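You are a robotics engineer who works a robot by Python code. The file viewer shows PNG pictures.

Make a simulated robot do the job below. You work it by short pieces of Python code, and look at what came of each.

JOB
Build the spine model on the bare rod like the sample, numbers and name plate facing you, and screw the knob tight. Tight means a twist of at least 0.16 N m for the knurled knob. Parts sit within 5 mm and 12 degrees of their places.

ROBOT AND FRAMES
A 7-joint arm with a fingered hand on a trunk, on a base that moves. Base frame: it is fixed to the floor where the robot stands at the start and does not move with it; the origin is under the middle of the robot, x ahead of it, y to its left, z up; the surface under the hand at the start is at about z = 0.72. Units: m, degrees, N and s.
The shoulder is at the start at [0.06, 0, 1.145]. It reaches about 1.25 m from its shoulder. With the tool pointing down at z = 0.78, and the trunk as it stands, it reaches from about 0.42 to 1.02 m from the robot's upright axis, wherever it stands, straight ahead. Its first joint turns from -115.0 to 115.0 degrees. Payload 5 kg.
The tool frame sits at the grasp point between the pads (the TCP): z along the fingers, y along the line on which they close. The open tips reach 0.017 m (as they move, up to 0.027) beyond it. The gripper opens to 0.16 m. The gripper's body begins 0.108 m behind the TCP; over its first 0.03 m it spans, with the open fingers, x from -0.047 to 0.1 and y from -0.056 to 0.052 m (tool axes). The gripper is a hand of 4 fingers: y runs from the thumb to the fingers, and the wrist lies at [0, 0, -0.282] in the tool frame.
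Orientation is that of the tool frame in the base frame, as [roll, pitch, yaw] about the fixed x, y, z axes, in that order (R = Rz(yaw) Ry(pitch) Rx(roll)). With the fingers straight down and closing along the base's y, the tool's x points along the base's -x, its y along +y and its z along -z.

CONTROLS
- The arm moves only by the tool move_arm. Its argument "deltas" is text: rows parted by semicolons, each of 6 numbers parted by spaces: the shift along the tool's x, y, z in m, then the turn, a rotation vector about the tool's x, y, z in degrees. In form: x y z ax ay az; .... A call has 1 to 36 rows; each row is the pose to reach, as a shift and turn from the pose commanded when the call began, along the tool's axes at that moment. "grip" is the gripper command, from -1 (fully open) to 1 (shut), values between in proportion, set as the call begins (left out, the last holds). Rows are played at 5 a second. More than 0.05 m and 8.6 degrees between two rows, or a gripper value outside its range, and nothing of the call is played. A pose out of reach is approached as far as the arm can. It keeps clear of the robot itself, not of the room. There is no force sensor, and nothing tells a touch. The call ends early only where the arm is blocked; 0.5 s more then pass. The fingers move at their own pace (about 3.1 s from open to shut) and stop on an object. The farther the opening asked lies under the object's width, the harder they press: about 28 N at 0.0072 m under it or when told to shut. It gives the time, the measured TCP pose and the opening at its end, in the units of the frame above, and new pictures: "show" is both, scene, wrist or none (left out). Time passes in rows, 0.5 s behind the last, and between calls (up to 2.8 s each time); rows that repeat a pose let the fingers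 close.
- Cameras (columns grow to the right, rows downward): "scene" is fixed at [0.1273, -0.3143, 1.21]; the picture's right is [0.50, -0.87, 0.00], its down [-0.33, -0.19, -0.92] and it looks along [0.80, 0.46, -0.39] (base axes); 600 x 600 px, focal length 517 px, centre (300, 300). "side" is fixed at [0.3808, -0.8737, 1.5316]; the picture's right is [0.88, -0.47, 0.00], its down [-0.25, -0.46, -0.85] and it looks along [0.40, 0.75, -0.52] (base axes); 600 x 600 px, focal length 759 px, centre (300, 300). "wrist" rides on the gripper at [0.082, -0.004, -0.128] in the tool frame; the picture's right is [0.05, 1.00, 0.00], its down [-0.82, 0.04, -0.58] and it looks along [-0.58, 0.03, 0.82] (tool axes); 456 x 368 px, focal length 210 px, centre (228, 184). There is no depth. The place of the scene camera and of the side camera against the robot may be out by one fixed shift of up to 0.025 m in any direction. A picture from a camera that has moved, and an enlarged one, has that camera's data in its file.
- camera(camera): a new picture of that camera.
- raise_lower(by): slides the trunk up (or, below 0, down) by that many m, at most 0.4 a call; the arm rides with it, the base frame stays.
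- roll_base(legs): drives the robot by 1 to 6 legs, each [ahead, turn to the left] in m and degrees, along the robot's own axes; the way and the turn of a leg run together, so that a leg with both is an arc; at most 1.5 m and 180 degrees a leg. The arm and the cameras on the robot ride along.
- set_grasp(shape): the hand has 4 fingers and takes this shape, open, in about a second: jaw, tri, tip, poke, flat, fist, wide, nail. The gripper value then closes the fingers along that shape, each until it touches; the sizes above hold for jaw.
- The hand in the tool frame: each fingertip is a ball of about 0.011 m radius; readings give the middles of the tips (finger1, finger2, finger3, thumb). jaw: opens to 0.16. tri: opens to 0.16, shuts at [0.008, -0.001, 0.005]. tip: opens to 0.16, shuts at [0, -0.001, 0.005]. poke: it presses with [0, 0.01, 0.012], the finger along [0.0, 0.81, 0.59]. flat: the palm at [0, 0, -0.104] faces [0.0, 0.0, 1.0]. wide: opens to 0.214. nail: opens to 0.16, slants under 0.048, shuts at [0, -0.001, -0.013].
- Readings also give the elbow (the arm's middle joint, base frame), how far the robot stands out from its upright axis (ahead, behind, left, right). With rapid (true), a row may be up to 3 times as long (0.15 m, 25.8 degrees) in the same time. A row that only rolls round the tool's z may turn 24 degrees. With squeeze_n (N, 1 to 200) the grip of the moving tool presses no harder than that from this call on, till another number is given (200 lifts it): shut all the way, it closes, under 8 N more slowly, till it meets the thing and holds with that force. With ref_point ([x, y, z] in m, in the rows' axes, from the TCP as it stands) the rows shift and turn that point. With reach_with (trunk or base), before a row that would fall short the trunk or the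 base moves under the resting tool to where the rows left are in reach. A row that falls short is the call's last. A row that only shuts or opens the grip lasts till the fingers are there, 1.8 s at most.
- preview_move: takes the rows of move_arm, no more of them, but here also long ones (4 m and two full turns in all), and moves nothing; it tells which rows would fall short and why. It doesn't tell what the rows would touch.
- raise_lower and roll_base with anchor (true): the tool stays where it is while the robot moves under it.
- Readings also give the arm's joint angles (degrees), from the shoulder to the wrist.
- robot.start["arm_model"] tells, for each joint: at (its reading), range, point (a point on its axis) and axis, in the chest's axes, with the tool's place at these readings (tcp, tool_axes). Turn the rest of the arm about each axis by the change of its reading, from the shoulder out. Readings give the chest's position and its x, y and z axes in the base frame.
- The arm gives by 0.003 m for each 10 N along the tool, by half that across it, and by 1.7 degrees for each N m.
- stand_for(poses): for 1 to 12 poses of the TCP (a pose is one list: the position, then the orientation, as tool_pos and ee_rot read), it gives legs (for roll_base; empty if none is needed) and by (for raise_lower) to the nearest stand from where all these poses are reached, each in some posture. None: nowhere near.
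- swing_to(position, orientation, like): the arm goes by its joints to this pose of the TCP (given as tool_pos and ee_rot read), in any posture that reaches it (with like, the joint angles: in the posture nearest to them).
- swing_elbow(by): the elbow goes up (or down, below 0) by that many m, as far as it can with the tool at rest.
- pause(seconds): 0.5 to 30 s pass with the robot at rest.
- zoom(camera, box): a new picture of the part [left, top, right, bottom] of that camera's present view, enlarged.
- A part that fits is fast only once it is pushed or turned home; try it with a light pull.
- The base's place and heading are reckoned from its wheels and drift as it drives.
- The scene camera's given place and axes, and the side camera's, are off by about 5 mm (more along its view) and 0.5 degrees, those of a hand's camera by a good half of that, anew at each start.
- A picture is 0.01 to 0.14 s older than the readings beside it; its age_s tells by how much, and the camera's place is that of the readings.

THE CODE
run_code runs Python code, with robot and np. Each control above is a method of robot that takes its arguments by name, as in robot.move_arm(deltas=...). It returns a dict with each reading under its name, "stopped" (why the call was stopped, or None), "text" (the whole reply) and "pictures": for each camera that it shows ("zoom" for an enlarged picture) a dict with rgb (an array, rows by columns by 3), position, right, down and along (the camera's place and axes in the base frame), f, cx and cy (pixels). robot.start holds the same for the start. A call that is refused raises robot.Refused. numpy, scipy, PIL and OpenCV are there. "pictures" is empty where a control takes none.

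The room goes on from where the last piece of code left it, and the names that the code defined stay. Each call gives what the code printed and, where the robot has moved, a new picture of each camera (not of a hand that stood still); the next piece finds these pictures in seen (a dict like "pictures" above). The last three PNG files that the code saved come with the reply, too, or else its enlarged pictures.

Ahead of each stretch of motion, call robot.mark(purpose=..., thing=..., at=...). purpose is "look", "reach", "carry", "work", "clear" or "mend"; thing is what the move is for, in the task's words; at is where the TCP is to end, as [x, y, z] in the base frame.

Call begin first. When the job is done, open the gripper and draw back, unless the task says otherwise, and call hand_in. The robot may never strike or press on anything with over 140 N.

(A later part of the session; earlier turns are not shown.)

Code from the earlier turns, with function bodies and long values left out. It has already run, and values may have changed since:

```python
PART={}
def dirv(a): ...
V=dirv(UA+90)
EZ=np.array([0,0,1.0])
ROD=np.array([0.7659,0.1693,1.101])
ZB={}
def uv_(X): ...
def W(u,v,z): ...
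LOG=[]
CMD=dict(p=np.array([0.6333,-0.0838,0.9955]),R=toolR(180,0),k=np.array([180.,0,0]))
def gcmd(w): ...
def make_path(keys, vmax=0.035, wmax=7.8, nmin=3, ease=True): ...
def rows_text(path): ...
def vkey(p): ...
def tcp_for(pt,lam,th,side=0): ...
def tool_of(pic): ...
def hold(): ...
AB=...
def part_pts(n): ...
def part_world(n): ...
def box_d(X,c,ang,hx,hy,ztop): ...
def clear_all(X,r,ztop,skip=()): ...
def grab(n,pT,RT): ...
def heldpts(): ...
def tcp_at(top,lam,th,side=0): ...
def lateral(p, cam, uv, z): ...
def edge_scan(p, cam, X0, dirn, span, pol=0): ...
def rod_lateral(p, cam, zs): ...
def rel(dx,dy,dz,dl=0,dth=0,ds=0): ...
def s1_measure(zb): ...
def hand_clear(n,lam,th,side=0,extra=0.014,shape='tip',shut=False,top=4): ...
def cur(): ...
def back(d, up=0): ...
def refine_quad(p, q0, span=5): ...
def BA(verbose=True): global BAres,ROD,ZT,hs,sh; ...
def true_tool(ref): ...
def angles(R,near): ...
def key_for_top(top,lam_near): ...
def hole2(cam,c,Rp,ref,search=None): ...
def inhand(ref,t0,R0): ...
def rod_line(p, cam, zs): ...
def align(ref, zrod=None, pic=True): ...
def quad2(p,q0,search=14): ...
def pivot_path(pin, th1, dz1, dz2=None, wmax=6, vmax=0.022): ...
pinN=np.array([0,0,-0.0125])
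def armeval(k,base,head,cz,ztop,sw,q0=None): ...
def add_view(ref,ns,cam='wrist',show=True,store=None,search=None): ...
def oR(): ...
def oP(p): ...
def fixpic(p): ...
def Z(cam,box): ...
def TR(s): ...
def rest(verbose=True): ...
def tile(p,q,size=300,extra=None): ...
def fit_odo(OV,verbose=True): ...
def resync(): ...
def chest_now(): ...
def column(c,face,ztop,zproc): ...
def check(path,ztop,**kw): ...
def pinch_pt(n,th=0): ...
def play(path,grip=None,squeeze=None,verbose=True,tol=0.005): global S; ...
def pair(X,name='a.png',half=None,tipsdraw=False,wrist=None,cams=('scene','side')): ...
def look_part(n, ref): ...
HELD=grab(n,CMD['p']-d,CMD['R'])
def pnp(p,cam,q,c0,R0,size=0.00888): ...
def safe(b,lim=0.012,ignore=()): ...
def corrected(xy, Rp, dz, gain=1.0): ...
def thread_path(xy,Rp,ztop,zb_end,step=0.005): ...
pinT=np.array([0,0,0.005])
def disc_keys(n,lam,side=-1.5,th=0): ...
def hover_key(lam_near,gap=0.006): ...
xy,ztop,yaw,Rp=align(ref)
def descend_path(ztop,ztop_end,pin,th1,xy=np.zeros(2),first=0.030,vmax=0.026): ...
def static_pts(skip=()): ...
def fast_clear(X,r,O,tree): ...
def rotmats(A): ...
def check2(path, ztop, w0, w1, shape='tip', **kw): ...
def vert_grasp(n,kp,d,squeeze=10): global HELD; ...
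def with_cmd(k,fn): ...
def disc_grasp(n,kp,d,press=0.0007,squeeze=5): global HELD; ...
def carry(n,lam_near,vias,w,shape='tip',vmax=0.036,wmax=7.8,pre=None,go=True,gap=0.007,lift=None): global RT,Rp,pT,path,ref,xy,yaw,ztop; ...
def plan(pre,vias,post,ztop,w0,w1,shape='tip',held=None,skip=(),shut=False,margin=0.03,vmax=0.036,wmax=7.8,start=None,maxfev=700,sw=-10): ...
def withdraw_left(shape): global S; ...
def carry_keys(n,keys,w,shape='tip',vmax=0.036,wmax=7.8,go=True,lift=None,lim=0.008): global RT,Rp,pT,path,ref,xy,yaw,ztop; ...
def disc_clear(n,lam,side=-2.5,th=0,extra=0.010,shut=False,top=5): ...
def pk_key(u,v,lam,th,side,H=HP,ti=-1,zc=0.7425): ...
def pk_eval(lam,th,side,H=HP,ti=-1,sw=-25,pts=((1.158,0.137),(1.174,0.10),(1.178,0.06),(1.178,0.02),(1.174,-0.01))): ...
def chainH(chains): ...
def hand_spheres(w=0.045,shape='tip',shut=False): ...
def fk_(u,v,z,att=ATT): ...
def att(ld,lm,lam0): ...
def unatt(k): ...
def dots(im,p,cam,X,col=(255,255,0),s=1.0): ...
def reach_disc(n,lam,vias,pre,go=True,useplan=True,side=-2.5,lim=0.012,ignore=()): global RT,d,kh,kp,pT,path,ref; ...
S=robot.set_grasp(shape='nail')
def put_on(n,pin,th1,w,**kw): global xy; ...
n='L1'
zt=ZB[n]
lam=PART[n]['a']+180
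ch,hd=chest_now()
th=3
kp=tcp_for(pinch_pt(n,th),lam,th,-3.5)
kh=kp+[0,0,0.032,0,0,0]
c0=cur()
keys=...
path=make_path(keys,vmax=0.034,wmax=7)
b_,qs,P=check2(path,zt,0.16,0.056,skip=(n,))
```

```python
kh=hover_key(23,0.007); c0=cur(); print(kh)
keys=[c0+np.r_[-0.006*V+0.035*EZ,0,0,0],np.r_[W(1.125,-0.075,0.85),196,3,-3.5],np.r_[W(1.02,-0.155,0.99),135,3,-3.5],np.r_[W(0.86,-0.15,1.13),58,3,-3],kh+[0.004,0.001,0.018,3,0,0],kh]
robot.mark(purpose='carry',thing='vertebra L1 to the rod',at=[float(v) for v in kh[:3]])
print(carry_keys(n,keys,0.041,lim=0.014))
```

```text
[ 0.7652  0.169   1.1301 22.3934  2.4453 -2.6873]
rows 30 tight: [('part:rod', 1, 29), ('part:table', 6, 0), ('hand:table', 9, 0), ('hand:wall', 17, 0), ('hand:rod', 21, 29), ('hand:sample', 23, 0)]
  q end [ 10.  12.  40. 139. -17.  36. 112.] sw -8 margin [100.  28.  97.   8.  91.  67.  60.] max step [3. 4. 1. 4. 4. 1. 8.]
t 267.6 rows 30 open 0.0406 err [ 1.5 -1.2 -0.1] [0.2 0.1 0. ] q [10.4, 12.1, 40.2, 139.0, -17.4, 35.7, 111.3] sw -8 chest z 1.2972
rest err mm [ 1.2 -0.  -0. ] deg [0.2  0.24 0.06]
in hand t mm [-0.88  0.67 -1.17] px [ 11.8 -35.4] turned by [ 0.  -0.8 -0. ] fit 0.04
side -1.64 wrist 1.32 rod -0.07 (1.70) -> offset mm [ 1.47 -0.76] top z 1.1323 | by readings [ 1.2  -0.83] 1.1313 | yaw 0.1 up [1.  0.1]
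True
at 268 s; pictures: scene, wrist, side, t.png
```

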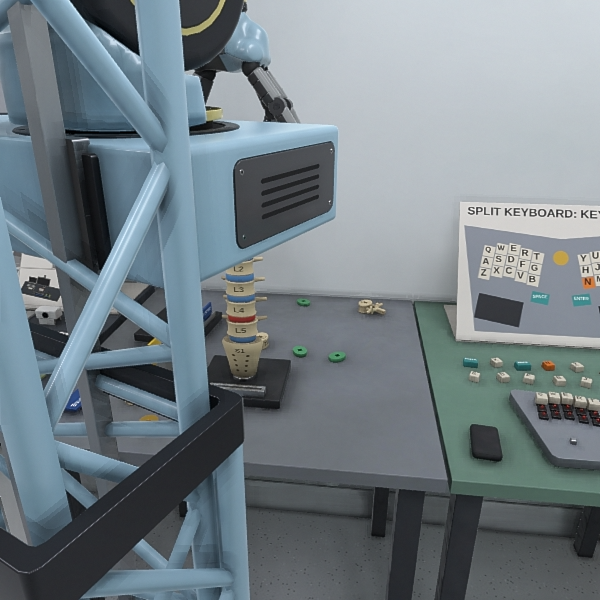

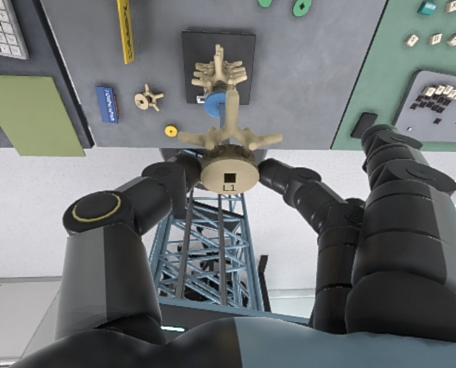

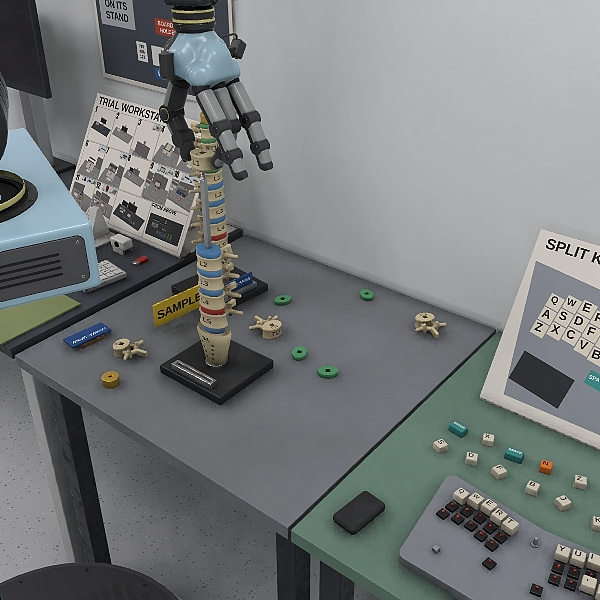

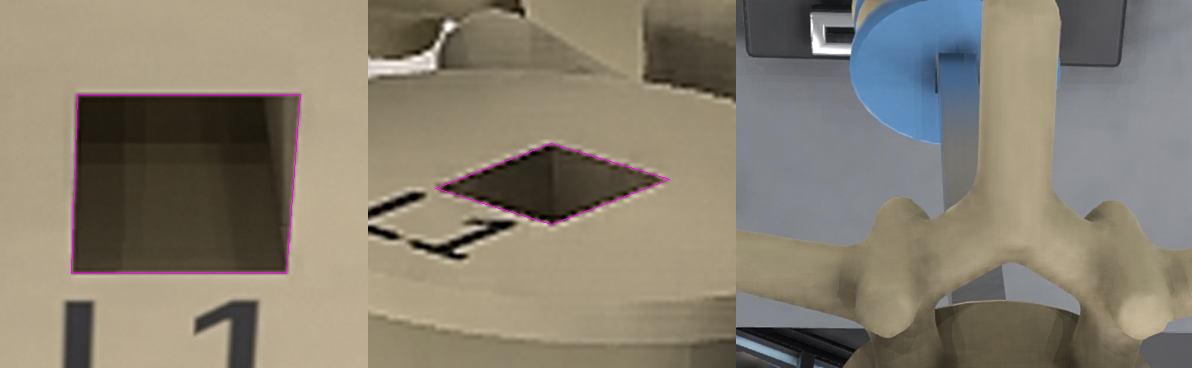

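```python
robot.mark(purpose='carry',thing='vertebra L1 down the rod',at=[float(ROD[0]),float(ROD[1]),float(ZB[n]+0.02)])
print(put_on(n,pinT,31,0.041))
pT,RT,ref=rest(); print(S['opening'],S['fingertips'])
pair(np.r_[ROD[:2],ZB[n]+0.005],half=0.6,name='b.png',cams=('side',),wrist=[150,100,310,229])
for g in ('G1','G2','G3','G4'):
    print(g,uv_(PART[g]['c']).round(3),PART[g]['a'])
    zt=ZB['G1']
    for lam in (PART[g]['a']-90,PART[g]['a']+90): print('  ',round(lam),disc_clear(g,lam,top=4),disc_clear(g,lam,shut=True,top=4))
```

```text
lag [ 1.4 -0.6]
rows 19 tight: [('hand:rod', 14, 5), ('hand:sample', 128, 18), ('arm:rod', 158, 18), ('hand:stack', 169, 18), ('arm:sample', 202, 18), ('hand:wall', 226, 14), ('hand:stand', 228, 18)]
  q end [ -0.  44.  31. 122. -25.  54. 118.] sw -21 limit margin [102.  30. 107.   6. 137.  57.  51.] min|j6| 29.0 max step [1. 4. 1. 4. 2. 6. 2.]
t 272.5 rows 19 open 0.0382 err [ 1.1 -0.6  0.1] [-0.  -0.2 -0. ] q [-0.5, 43.6, 30.5, 122.4, -24.6, 54.0, 117.4] sw -21 chest z 1.2962
True
rest err mm [1.1 0.1 1.2] deg [ 0.08 -0.04 -0.05]
0.0382 [[0.0306, 0.0947, 0.0042], [0.0008, 0.0283, 0.0067], [-0.0296, 0.1033, 0.0007], [-0.0009, -0.0321, 0.0038]]
G1 [[ 0.9   -0.229  0.728]] 138.49916094193068
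   48 [('table', -1), ('G2', 17), ('stand', 19), ('T12', 20)] [('table', -8), ('G2', 5), ('stand', 21), ('T12', 22)]
   228 [('stand', -15), ('table', -1), ('T12', 7), ('G2', 14)] [('stand', -23), ('table', -8), ('T12', -4), ('G2', 15)]
G2 [[ 0.887 -0.304  0.728]] 65.54041710294878
   -24 [('table', -1), ('G1', 17), ('stack', 81), ('stand', 83)] [('table', -8), ('G1', 17), ('stack', 81), ('stand', 82)]
   156 [('table', -1), ('G1', 20), ('T12', 36), ('stack', 42)] [('table', -8), ('G1', 7), ('T12', 42), ('stack', 42)]
G3 [[ 1.025 -0.083  0.728]] 90.55711936133548
   1 [('sbase', -8), ('table', -1), ('T12', 12), ('G1', 35)] [('sbase', -9), ('table', -8), ('T12', 8), ('sample', 36)]
   181 [('sbase', -13), ('table', -1), ('T12', 27), ('sample', 28)] [('sbase', -18), ('table', -8), ('T12', 28), ('sample', 28)]
G4 [[ 1.151 -0.207  0.728]] 165.8840787730639
   76 [('wall', -70), ('table', -1), ('T11', 76), ('G3', 80)] [('wall', -54), ('table', -8), ('T11', 73), ('G3', 82)]
   256 [('wall', -18), ('table', -1), ('G3', 20), ('T12', 66)] [('wall', -18), ('table', -8), ('G3', 39), ('sbase', 86)]
at 273 s; pictures: scene, wrist, side, b.png
```

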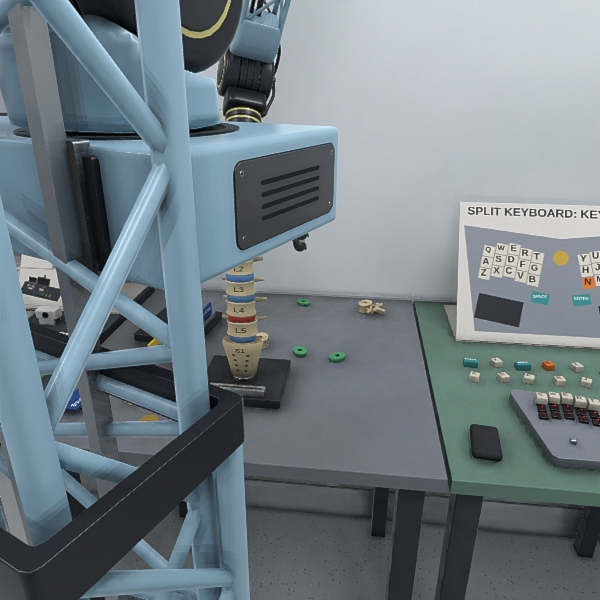

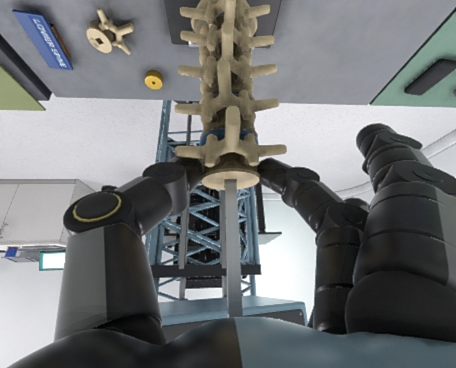

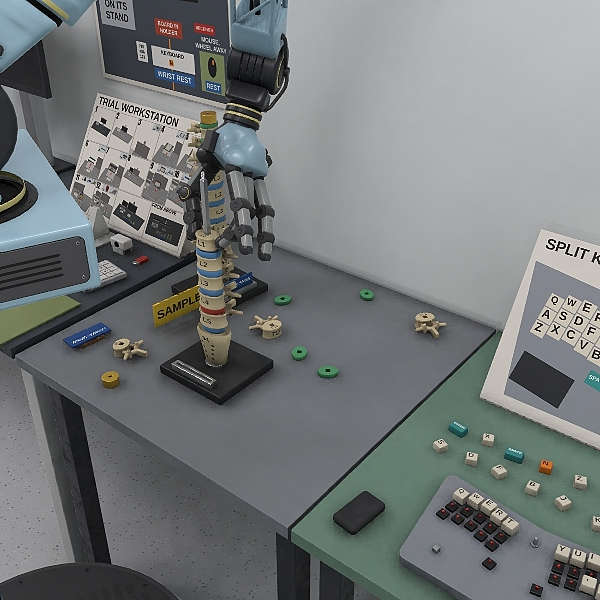

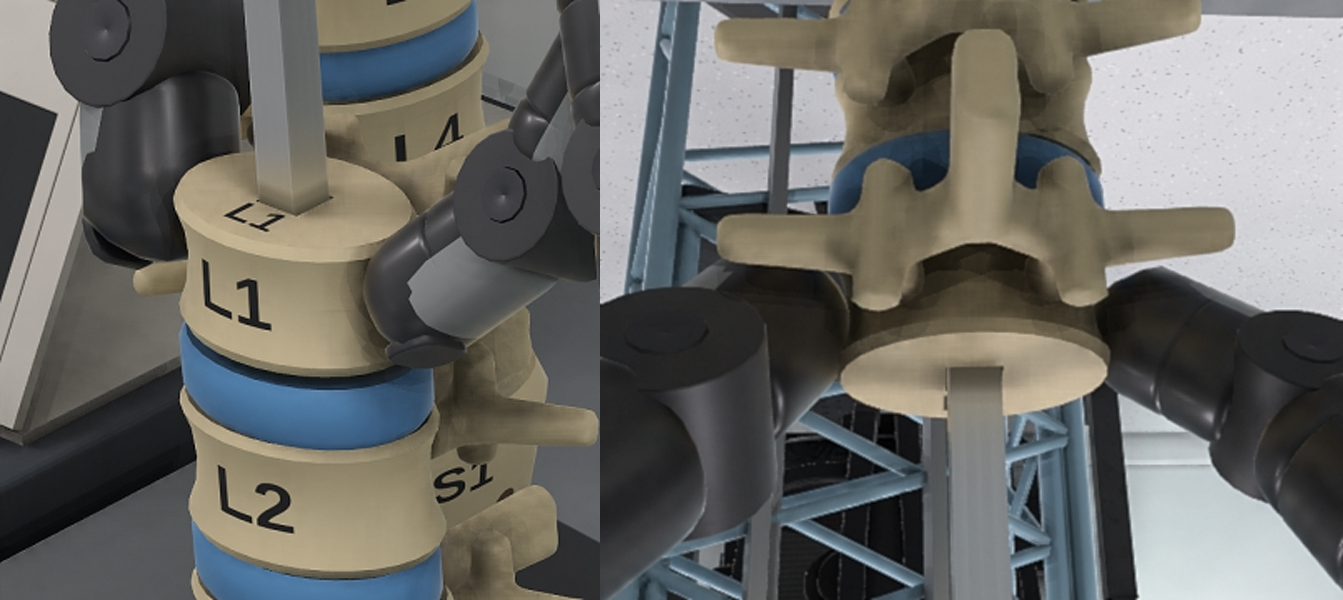

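```python
robot.mark(purpose='clear',thing='vertebra L1',at=[float(v) for v in CMD['p']+dirv(23)*0.045+[0,0,0.04]])
S=robot.set_grasp(shape='nail'); LOG.append(S)
n='G1'; zt=ZB[n]; lam=PART[n]['a']-90
c0=cur(); pre=[np.r_[c0[:3]+dirv(23)*0.045+[0,0,0.03],c0[3:]+[0,-2,0]]]
vias=[np.r_[0.915,0.17,0.95,36,14,-2.5]]
reach_disc(n,lam,vias,pre,go=False); print(path.round(3))
print(disc_clear(n,lam,top=6),disc_clear(n,lam,shut=True,top=6))
```

```text
vias [[0.928, 0.169, 0.884, 40.163, 10.002]] cost 21.7
rows 14 tight: [('hand:table', 6, 13), ('hand:G2', 21, 13), ('hand:stand', 23, 13), ('hand:T12', 23, 13), ('hand:stack', 25, 11), ('hand:rod', 26, 0)]
  q end [-19.  63.  -3. 116. -65.  -1. 125.] sw 3 margin [ 93.  60. 115.  24.  98.  57.  47.] max step [ 5.  3.  8.  3.  7. 10.  5.]
NOT SAFE [('hand:table', (np.float64(0.006188861128539015), 13))]
[[ 0.775  0.175  1.001 22.33  30.729 -2.969]
 [ 0.794  0.185  1.017 22.33  29.891 -2.969]
 [ 0.825  0.188  1.019 22.827 27.637 -2.951]
 [ 0.853  0.185  1.002 25.195 24.666 -2.868]
 [ 0.878  0.183  0.98  28.275 21.548 -2.767]
 [ 0.899  0.179  0.955 31.679 18.325 -2.665]
 [ 0.916  0.175  0.927 35.251 14.973 -2.572]
 [ 0.927  0.171  0.897 38.829 11.449 -2.508]
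 [ 0.927  0.164  0.865 42.144  7.692 -2.5  ]
 [ 0.923  0.154  0.833 45.324  3.879 -2.5  ]
 [ 0.919  0.145  0.802 47.728  0.948 -2.5  ]
 [ 0.917  0.143  0.774 48.499  0.    -2.5  ]
 [ 0.917  0.143  0.755 48.499  0.    -2.5  ]
 [ 0.917  0.143  0.745 48.499  0.    -2.5  ]]
[('table', -1), ('G2', 17), ('stand', 19), ('T12', 20), ('stack', 27), ('rod', 73)] [('table', -8), ('G2', 5), ('stand', 21), ('T12', 22), ('stack', 27), ('rod', 73)]
at 273 s; pictures: scene, wrist, side
```

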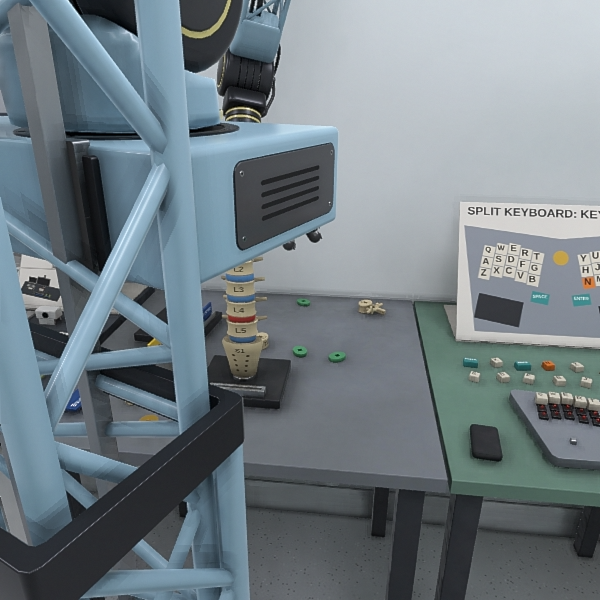

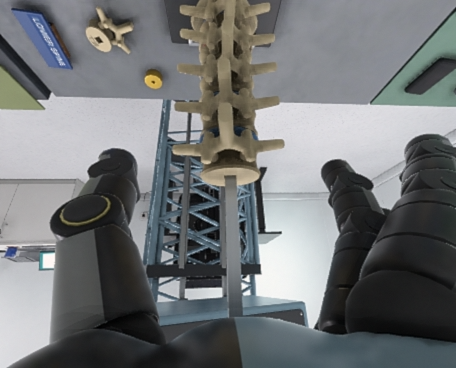

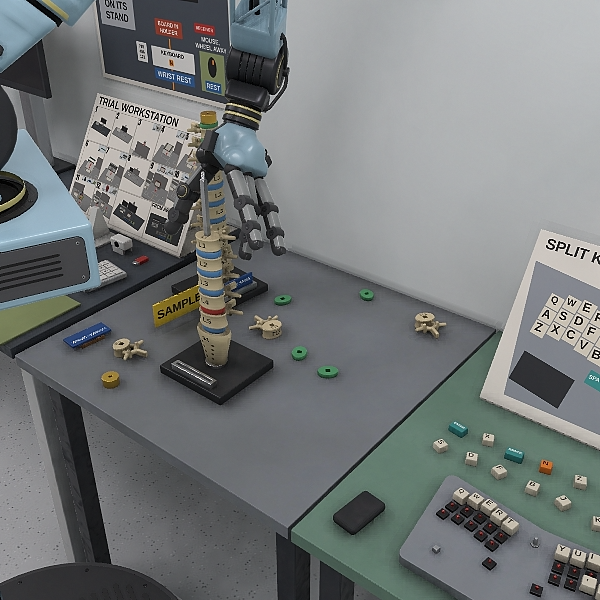

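```python
wg=2*AB[n][1]+0.010
path=make_path(pre+[np.r_[0.928,0.169,0.895,40,10,-2.5],kh+[0,0,0.03,0,0,0],kh],vmax=0.029,wmax=7)
b_,qs,P=check2(path,zt,0.16,wg,shape='nail',skip=(n,))
if safe(b_,0.015):
    robot.mark(purpose='reach',thing='green disc',at=[float(v) for v in kp[:3]])
    play(path,grip=gcmd(wg),squeeze=5); pT,RT,ref=rest(); d=look_part(n,ref)
    if np.linalg.norm(d)<0.005 and abs(S['opening']-wg)<0.004:
        ref=disc_grasp(n,kp,d); print(S['opening'])
        pair(PART[n]['c'],half=0.5,name='b.png')
```

```text
rows 16 tight: [('hand:rod', 25, 0), ('hand:stack', 25, 13), ('hand:table', 25, 15), ('hand:T12', 27, 15), ('hand:stand', 28, 15), ('hand:G2', 35, 15)]
  q end [-19.  63.  -3. 116. -65.  -1. 125.] sw 3 margin [ 93.  60. 115.  24.  99.  57.  47.] max step [5. 3. 7. 3. 6. 8. 4.]
t 277.1 rows 16 open 0.0382 err [ 0.4 -1.5  0.2] [-0.   0.1  0. ] q [-18.3, 62.5, -2.0, 116.3, -63.1, 0.2, 122.0] sw 2 chest z 1.2953
rest err mm [-0.5  1.1  0.2] deg [0.17 0.3  0.08]
look G1 shift mm [ 1.4  0.7 -0. ] yaw diff 0.0 pnp z -0.8 fit 0.08
t 278.5 rows 5 open 0.0384 err [0.5 1.1 2. ] [0.2 0.2 0.1] q [-19.9, 65.8, -3.6, 113.9, -61.7, -1.7, 121.7] sw 4 chest z 1.2954
t 279.8 rows 1 open 0.0232 err [0.3 0.7 1.7] [0.4 0.3 0. ] q [-19.9, 65.8, -3.7, 114.0, -61.7, -1.7, 121.7] sw 4 chest z 1.2952
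rest err mm [-1.6  1.   1.1] deg [0.28 0.47 0.15]
[[0.0294, 0.1199, -0.0114], [-0.0004, 0.0186, -0.0119], [-0.0296, 0.121, -0.011], [0.0004, -0.0276, -0.0155]]
expected [ -0.   0. -10.]
in hand t mm [-2.07 -1.75 -8.33] px [-8.6  6.9] turned by [0.1 0.2 0.5] fit 0.13
0.0232
at 280 s; pictures: scene, wrist, side, b.png
```

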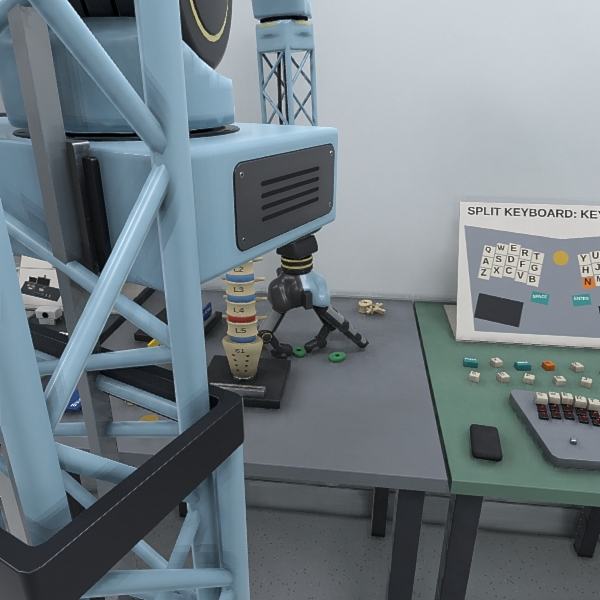

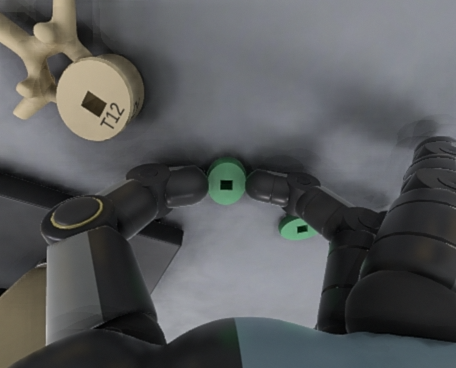

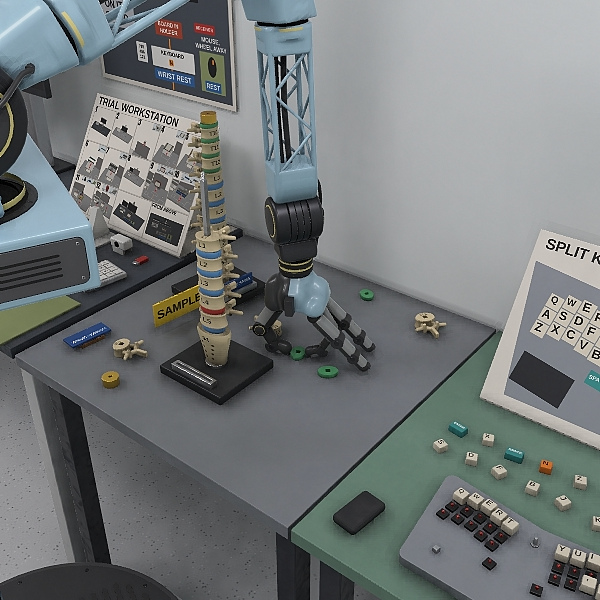

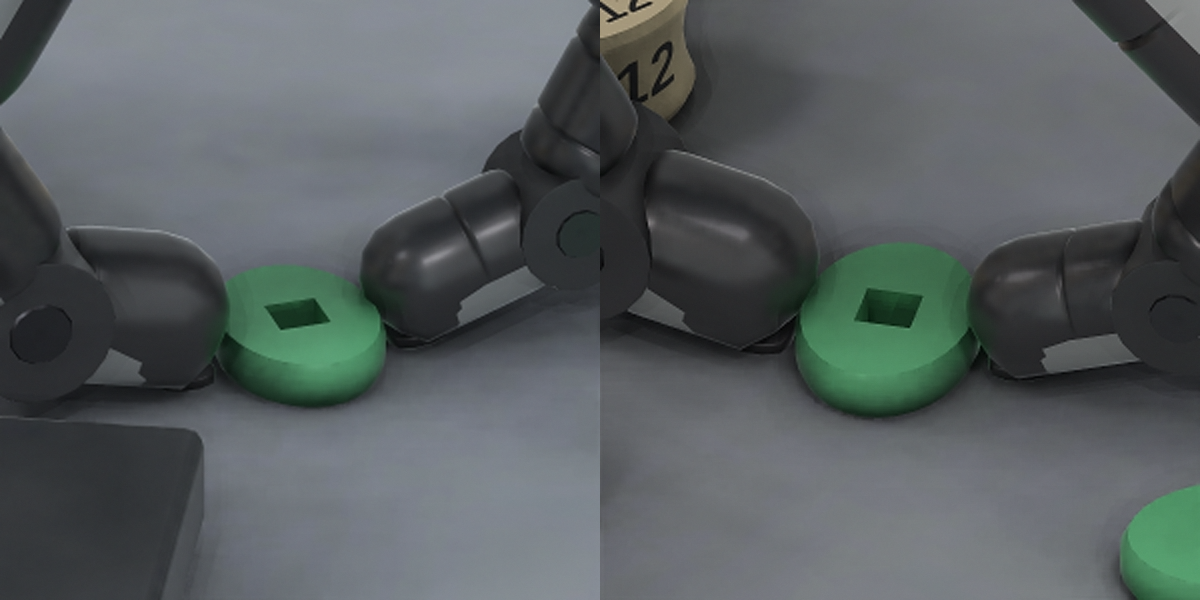

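```python
kh=hover_key(113,0.007); c0=cur()
robot.mark(purpose='carry',thing='green disc to the rod',at=[float(v) for v in kh[:3]])
play(np.array([c0+[0,0,z,0,0,0] for z in (0.003,0.008,0.013)])); pT,RT,ref=rest(); print(S['opening'],S['fingertips'])
t,R,pw,qw=inhand(ref,HELD['t'],HELD['R'])
pair(pT+RT@t,half=0.4,name='b.png')
```

```text
t 280.9 rows 3 open 0.019 err [-0.4  0.1 -0.3] [-0.1  0.2  0. ] q [-19.8, 64.5, -3.4, 114.9, -61.4, -1.1, 121.3] sw 3 chest z 1.2952
rest err mm [-1.1  0.8 -0. ] deg [0.08 0.26 0.12]
0.019 [[0.0299, 0.1037, 0.0002], [0.0003, 0.0178, -0.0124], [-0.03, 0.1071, -0.0017], [0.0002, -0.0263, -0.0137]]
in hand t mm [-2.42 -3.11 -5.64] px [-20.2  -4.5] turned by [-11.4  -1.   -1.2] fit 0.06
at 281 s; pictures: scene, wrist, side, b.png
```

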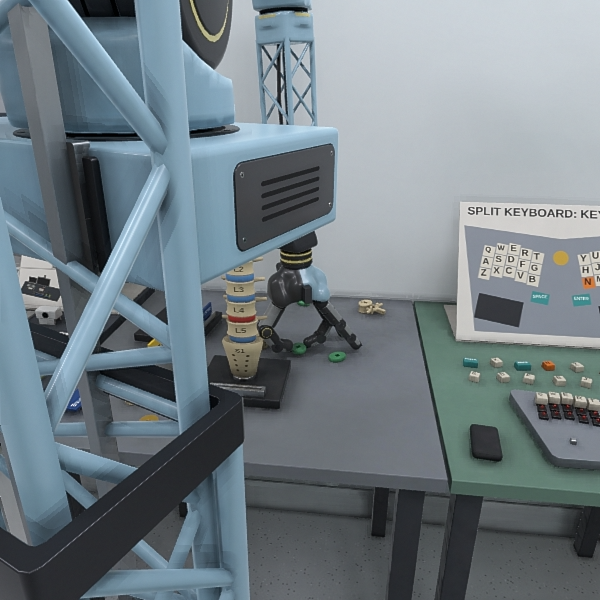

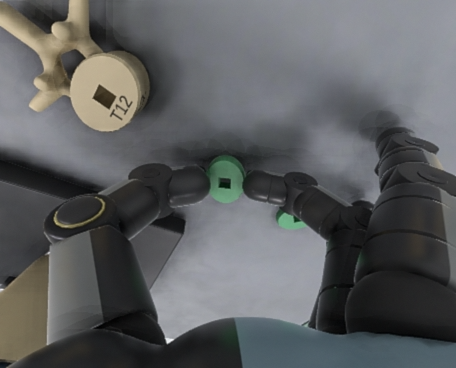

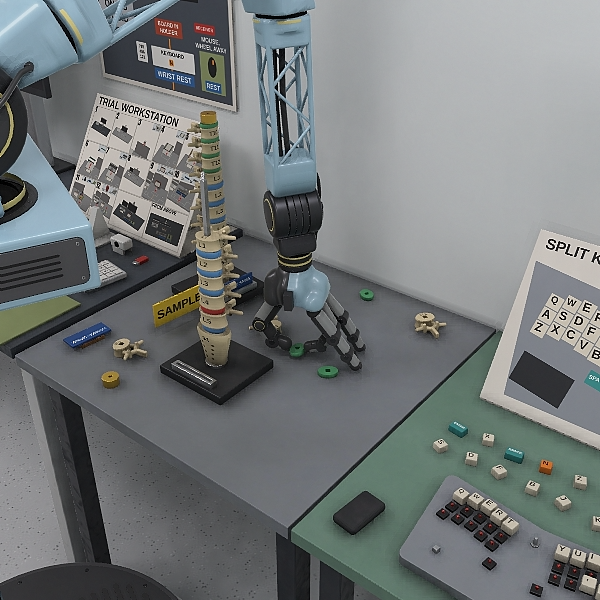

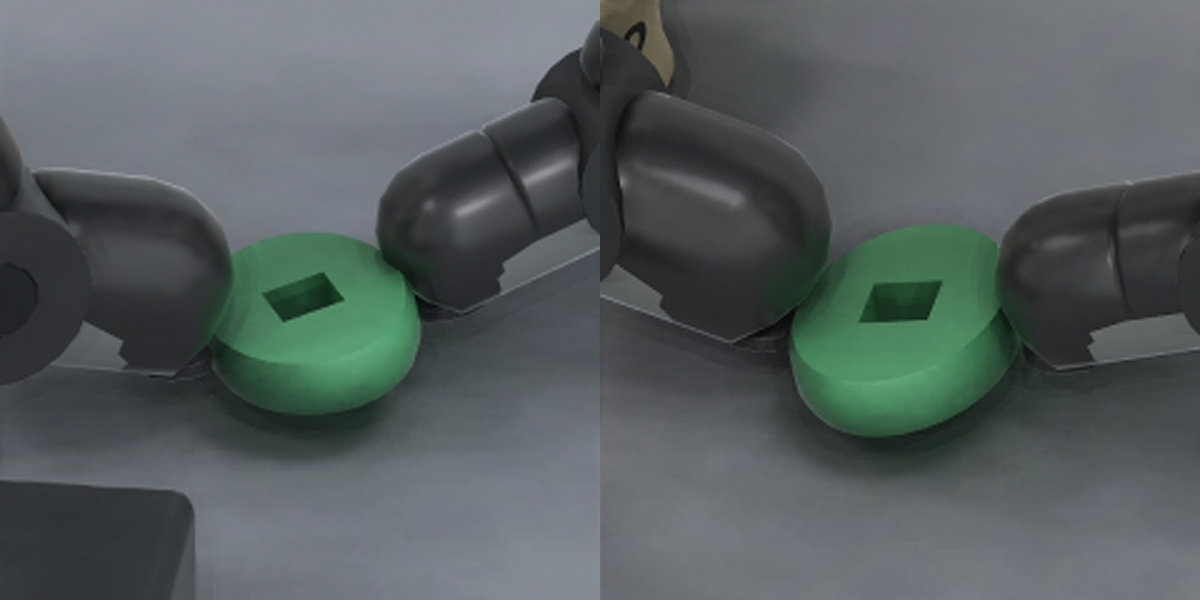

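```python
pT,RT,ref=rest(); t,R,pw,qw=inhand(ref,t,R)
S=robot.pause(seconds=1.5); print(S['time'],S['opening'],S['fingertips'])
pT,RT,ref=rest(); t,R,pw,qw=inhand(ref,t,R)
pair(pT+RT@t,half=0.4,name='b.png')
```

```text
rest err mm [-1.1  0.8 -0. ] deg [0.08 0.26 0.12]
in hand t mm [-2.35 -3.12 -5.74] px [-20.3  -4.5] turned by [-0.2  0.1 -0. ] fit 0.07
282.4 0.0189 [[0.0298, 0.0994, 0.0026], [0.0003, 0.0178, -0.0124], [-0.0301, 0.1001, 0.002], [0.0002, -0.0263, -0.0137]]
rest err mm [-1.1  0.7 -0.1] deg [0.11 0.29 0.15]
in hand t mm [-2.53 -2.96 -5.49] px [-18.9  -4.4] turned by [ 0.2 -0.2 -0. ] fit 0.06
at 282 s; pictures: scene, wrist, side, b.png
```

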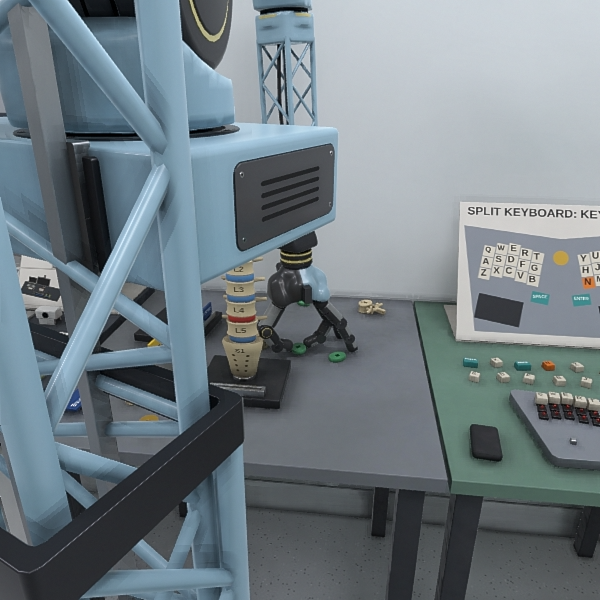

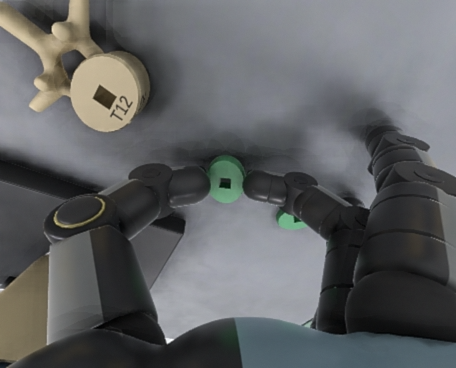

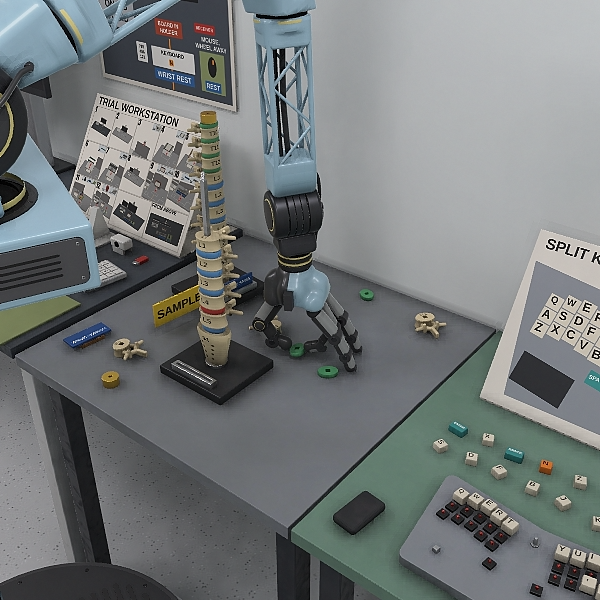

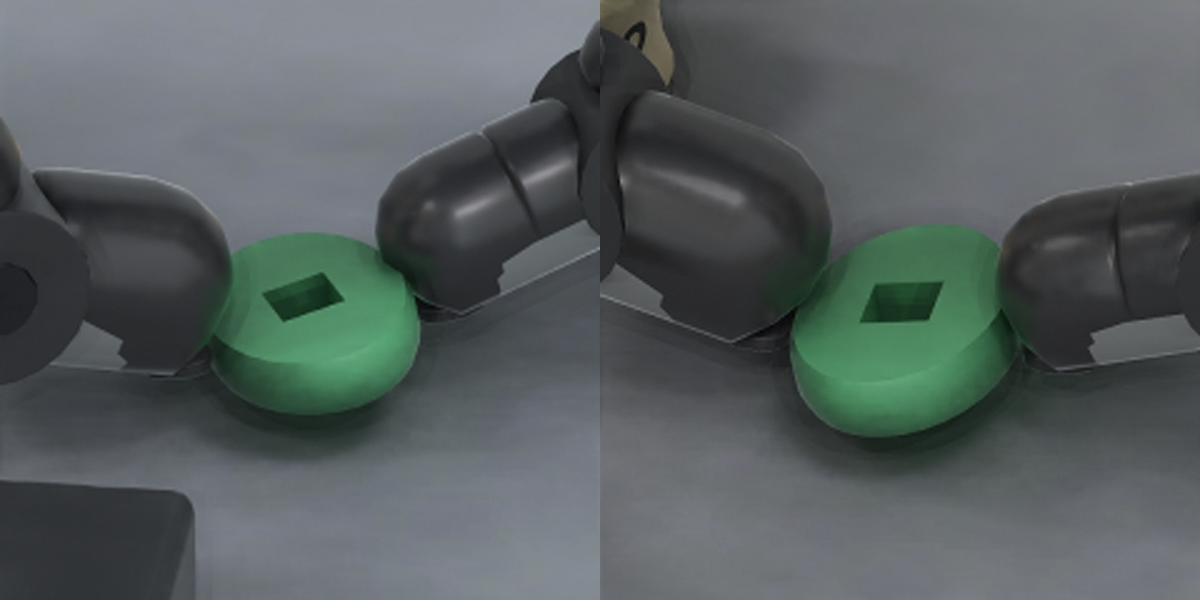

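```python
HELD['t']=t; HELD['R']=R
kh=hover_key(113,0.007); c0=cur(); print(kh)
keys=[c0+[0.003,0,0.04,1,0,0],np.r_[0.925,0.15,0.94,68,0,0],np.r_[0.865,0.16,1.10,97,0,5],kh+[0.004,0,0.02,-1,0,0],kh]
ok=carry_keys(n,keys,0.019,shape='nail',vmax=0.028,wmax=6); print(ok)
```

```text
[  0.7658   0.1716   1.1108 112.1904  -0.8532   8.7621]
rows 21 tight: [('part:rod', 1, 20), ('hand:table', 10, 0), ('part:table', 10, 0), ('hand:rod', 13, 20), ('hand:G2', 17, 0), ('hand:stack', 25, 7)]
  q end [ 33.  31.  68. 136. -37.  47.  41.] sw -29 margin [ 76.  48.  76.  11. 101.  66.  51.] max step [4. 3. 5. 2. 3. 4. 7.]
t 287.0 rows 21 open 0.0186 err [ 0.6 -0.9 -1.5] [ 0.2 -0.1 -0.5] q [34.0, 32.0, 69.0, 135.9, -37.7, 47.6, 41.9] sw -30 chest z 1.2953
rest err mm [-0.8  0.7 -1. ] deg [ 0.11 -0.04 -0.31]
in hand t mm [-2.14 -2.55 -5.82] px [-15.3  -5.4] turned by [ 0.5  0.6 -0.5] fit 0.13
side -0.57 wrist -0.21 rod -0.02 (5.91) -> offset mm [ 0.1  -1.37] top z 1.1169 | by readings [-0.36  0.75] 1.1158 | yaw 0.1 up [ 0.7 -0.5]
True
at 287 s; pictures: scene, wrist, side, t.png
```

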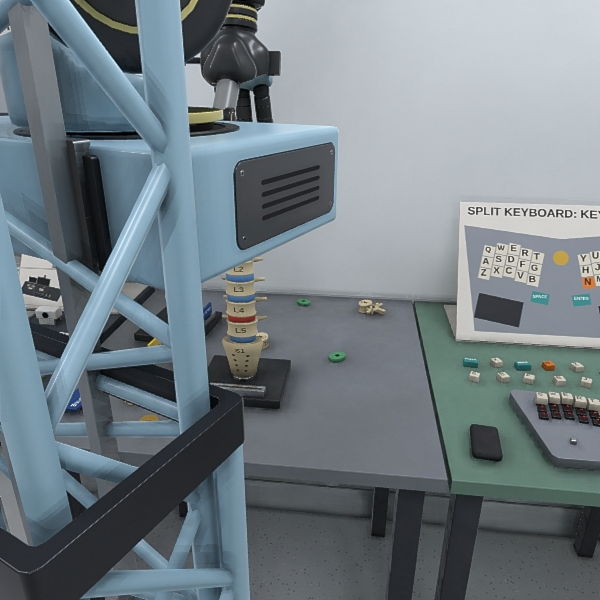

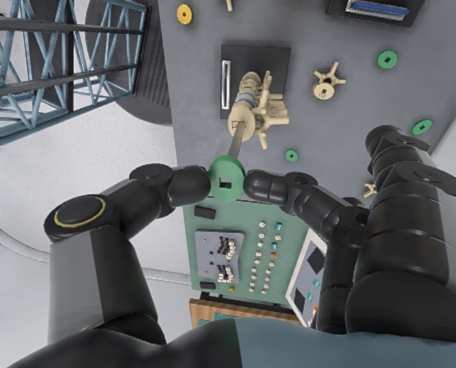

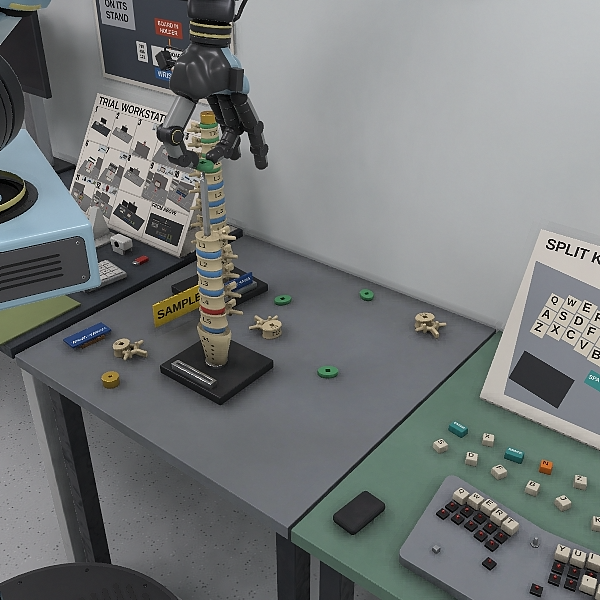

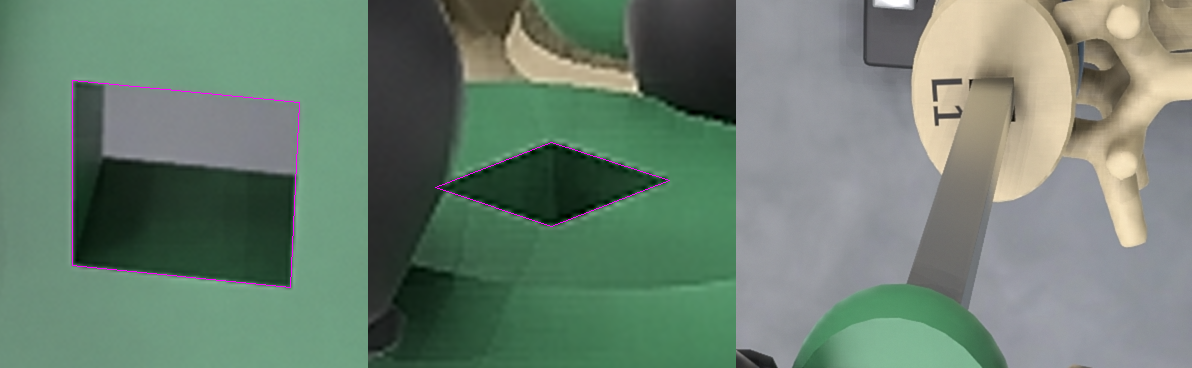

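```python
t,R,pw,qw=inhand(ref,HELD['t'],HELD['R']); HELD['t']=t
pinG=np.array([-0.001,t[1],-0.006])
robot.mark(purpose='carry',thing='green disc down the rod',at=[float(ROD[0]),float(ROD[1]),float(ZB[n]+0.005)])
xy=xy*0.8
print(put_on(n,pinG,27,0.019,shape='nail',extra=0.004,direct=0))
pT,RT,ref=rest(); print(S['opening'],S['fingertips'])
pair(np.r_[ROD[:2],ZB[n]+0.005],half=0.6,name='b.png',cams=('side',),wrist=[150,100,310,229])
```

```text
in hand t mm [-2.19 -2.54 -5.74] px [-15.3  -5.4] turned by [ 0.7  0.5 -0.4] fit 0.11
lag [-0.1 -0.1]
t 288.2 rows 4 open 0.0186 err [ 0.2 -1.3  0.7] [ 0.1 -0.1 -0.4] q [31.6, 32.2, 66.6, 136.5, -39.8, 45.9, 43.8] sw -30 chest z 1.2953
rest err mm [-0.9 -1.8  2. ] deg [ 0.14  0.04 -0.25]
in hand t mm [-2.24 -2.54 -5.64] px [-15.3  -5.5] turned by [ 1.   0.2 -0.6] fit 0.15
side 0.53 wrist -0.69 rod 0.00 (6.07) -> offset mm [-0.65 -0.25] top z 1.1050 | by readings [-0.52 -0.82] 1.1059 | yaw 0.2 up [0.4 0.5]
rows 15 tight: [('hand:rod', -2, 3), ('hand:sample', 127, 14), ('arm:rod', 159, 14), ('hand:stack', 182, 14), ('arm:sample', 199, 14), ('hand:sbase', 219, 14), ('hand:T12', 219, 14)]
  q end [ -5.  42.  41. 134. -62.  57.  79.] sw -27 limit margin [ 80.  50.  80.  10. 102.  57.  93.] min|j6| 43.0 max step [6. 2. 4. 1. 3. 4. 6.]
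NOT SAFE [('hand:rod', (-0.002, 3))]
False
rest err mm [-0.9 -1.8  2. ] deg [ 0.14  0.04 -0.25]
0.0186 [[0.0298, 0.0994, 0.0026], [0.0007, 0.0186, -0.0115], [-0.0301, 0.1001, 0.002], [0.0002, -0.0263, -0.0137]]
at 288 s; pictures: scene, wrist, side, t.png, b.png
```

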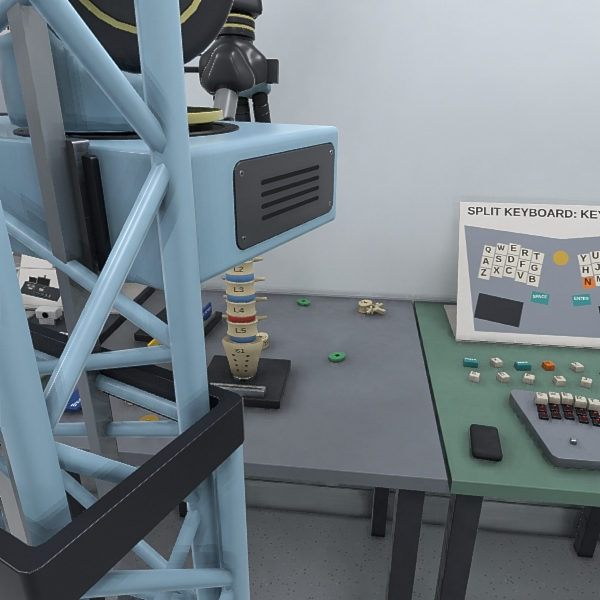

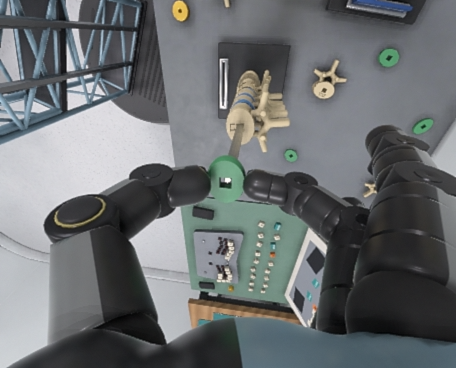

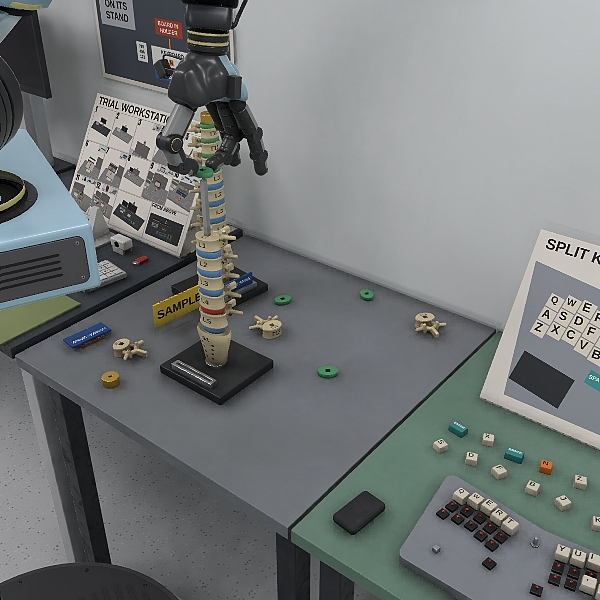

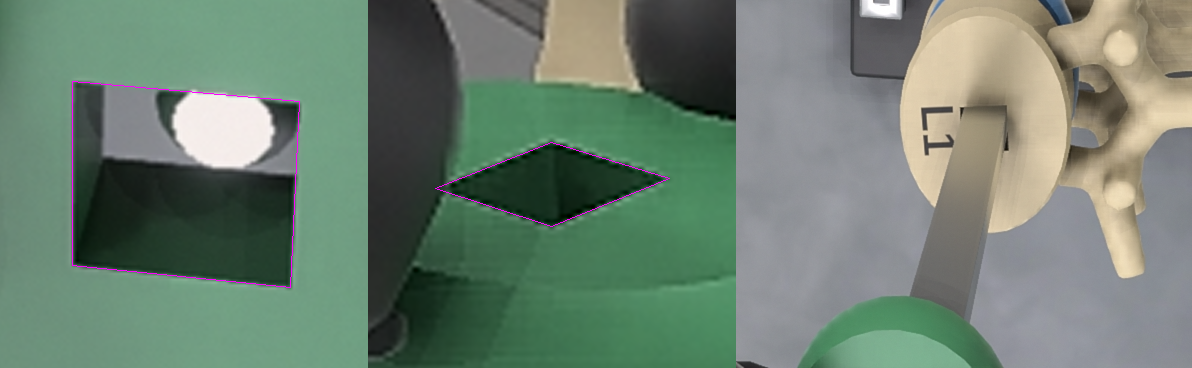

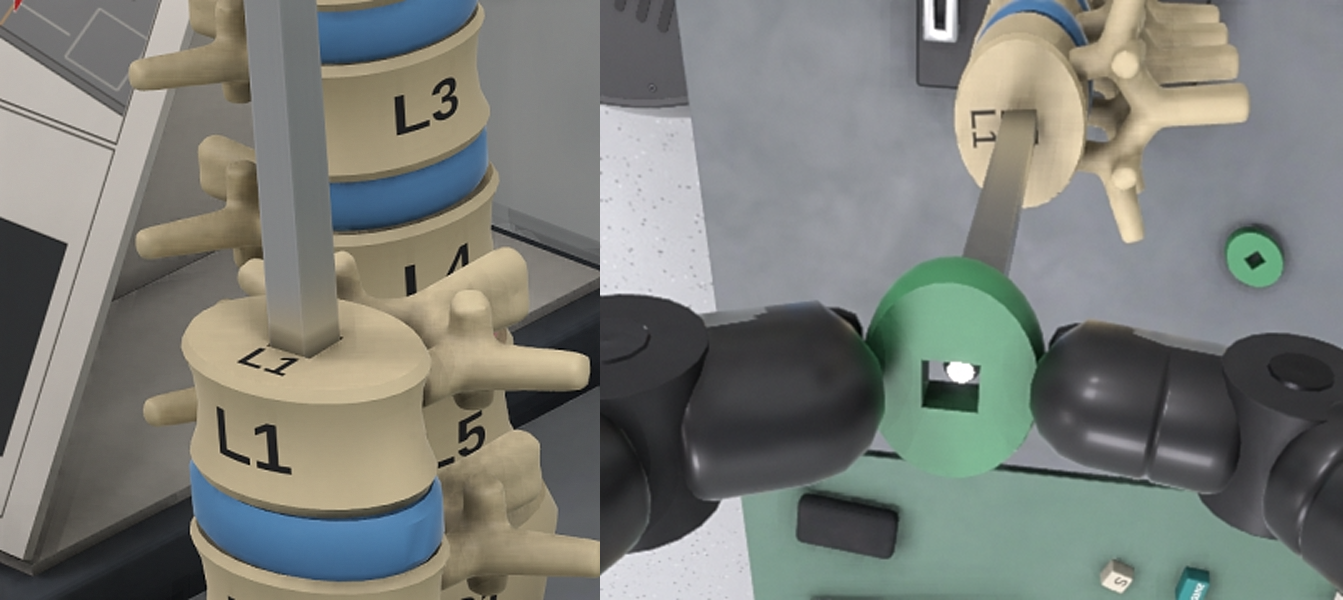

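```python
b_,qs,_=check(path,0.80,w=0.028,shape='nail',shut=True)
if safe(b_,0.002):
    play(path); pT,RT,ref=rest(); print(S['opening'],S['fingertips'])
    pair(np.r_[ROD[:2],ZB[n]+0.005],half=0.6,name='b.png',cams=('side',),wrist=[150,100,310,229])
```

```text
rows 15 tight: [('hand:rod', 3, 2), ('hand:sample', 127, 14), ('arm:rod', 159, 14), ('hand:stack', 182, 14), ('arm:sample', 199, 14), ('hand:sbase', 219, 14), ('hand:T12', 219, 14)]
  q end [ -5.  42.  41. 134. -62.  57.  79.] sw -27 limit margin [ 80.  50.  80.  10. 102.  57.  93.] min|j6| 43.0 max step [6. 2. 4. 1. 3. 4. 6.]
t 291.4 rows 15 open 0.0185 err [1.  0.4 1.3] [ 0.1 -0.2 -0.2] q [-5.2, 42.1, 41.2, 133.7, -62.4, 56.6, 79.0] sw -26 chest z 1.2973
rest err mm [-0.2  0.7  2.7] deg [ 0.06 -0.04 -0.26]
0.0185 [[0.0298, 0.0994, 0.0026], [0.0007, 0.0186, -0.0115], [-0.0301, 0.1001, 0.002], [0.0002, -0.0263, -0.0137]]
at 291 s; pictures: scene, wrist, side, b.png
```

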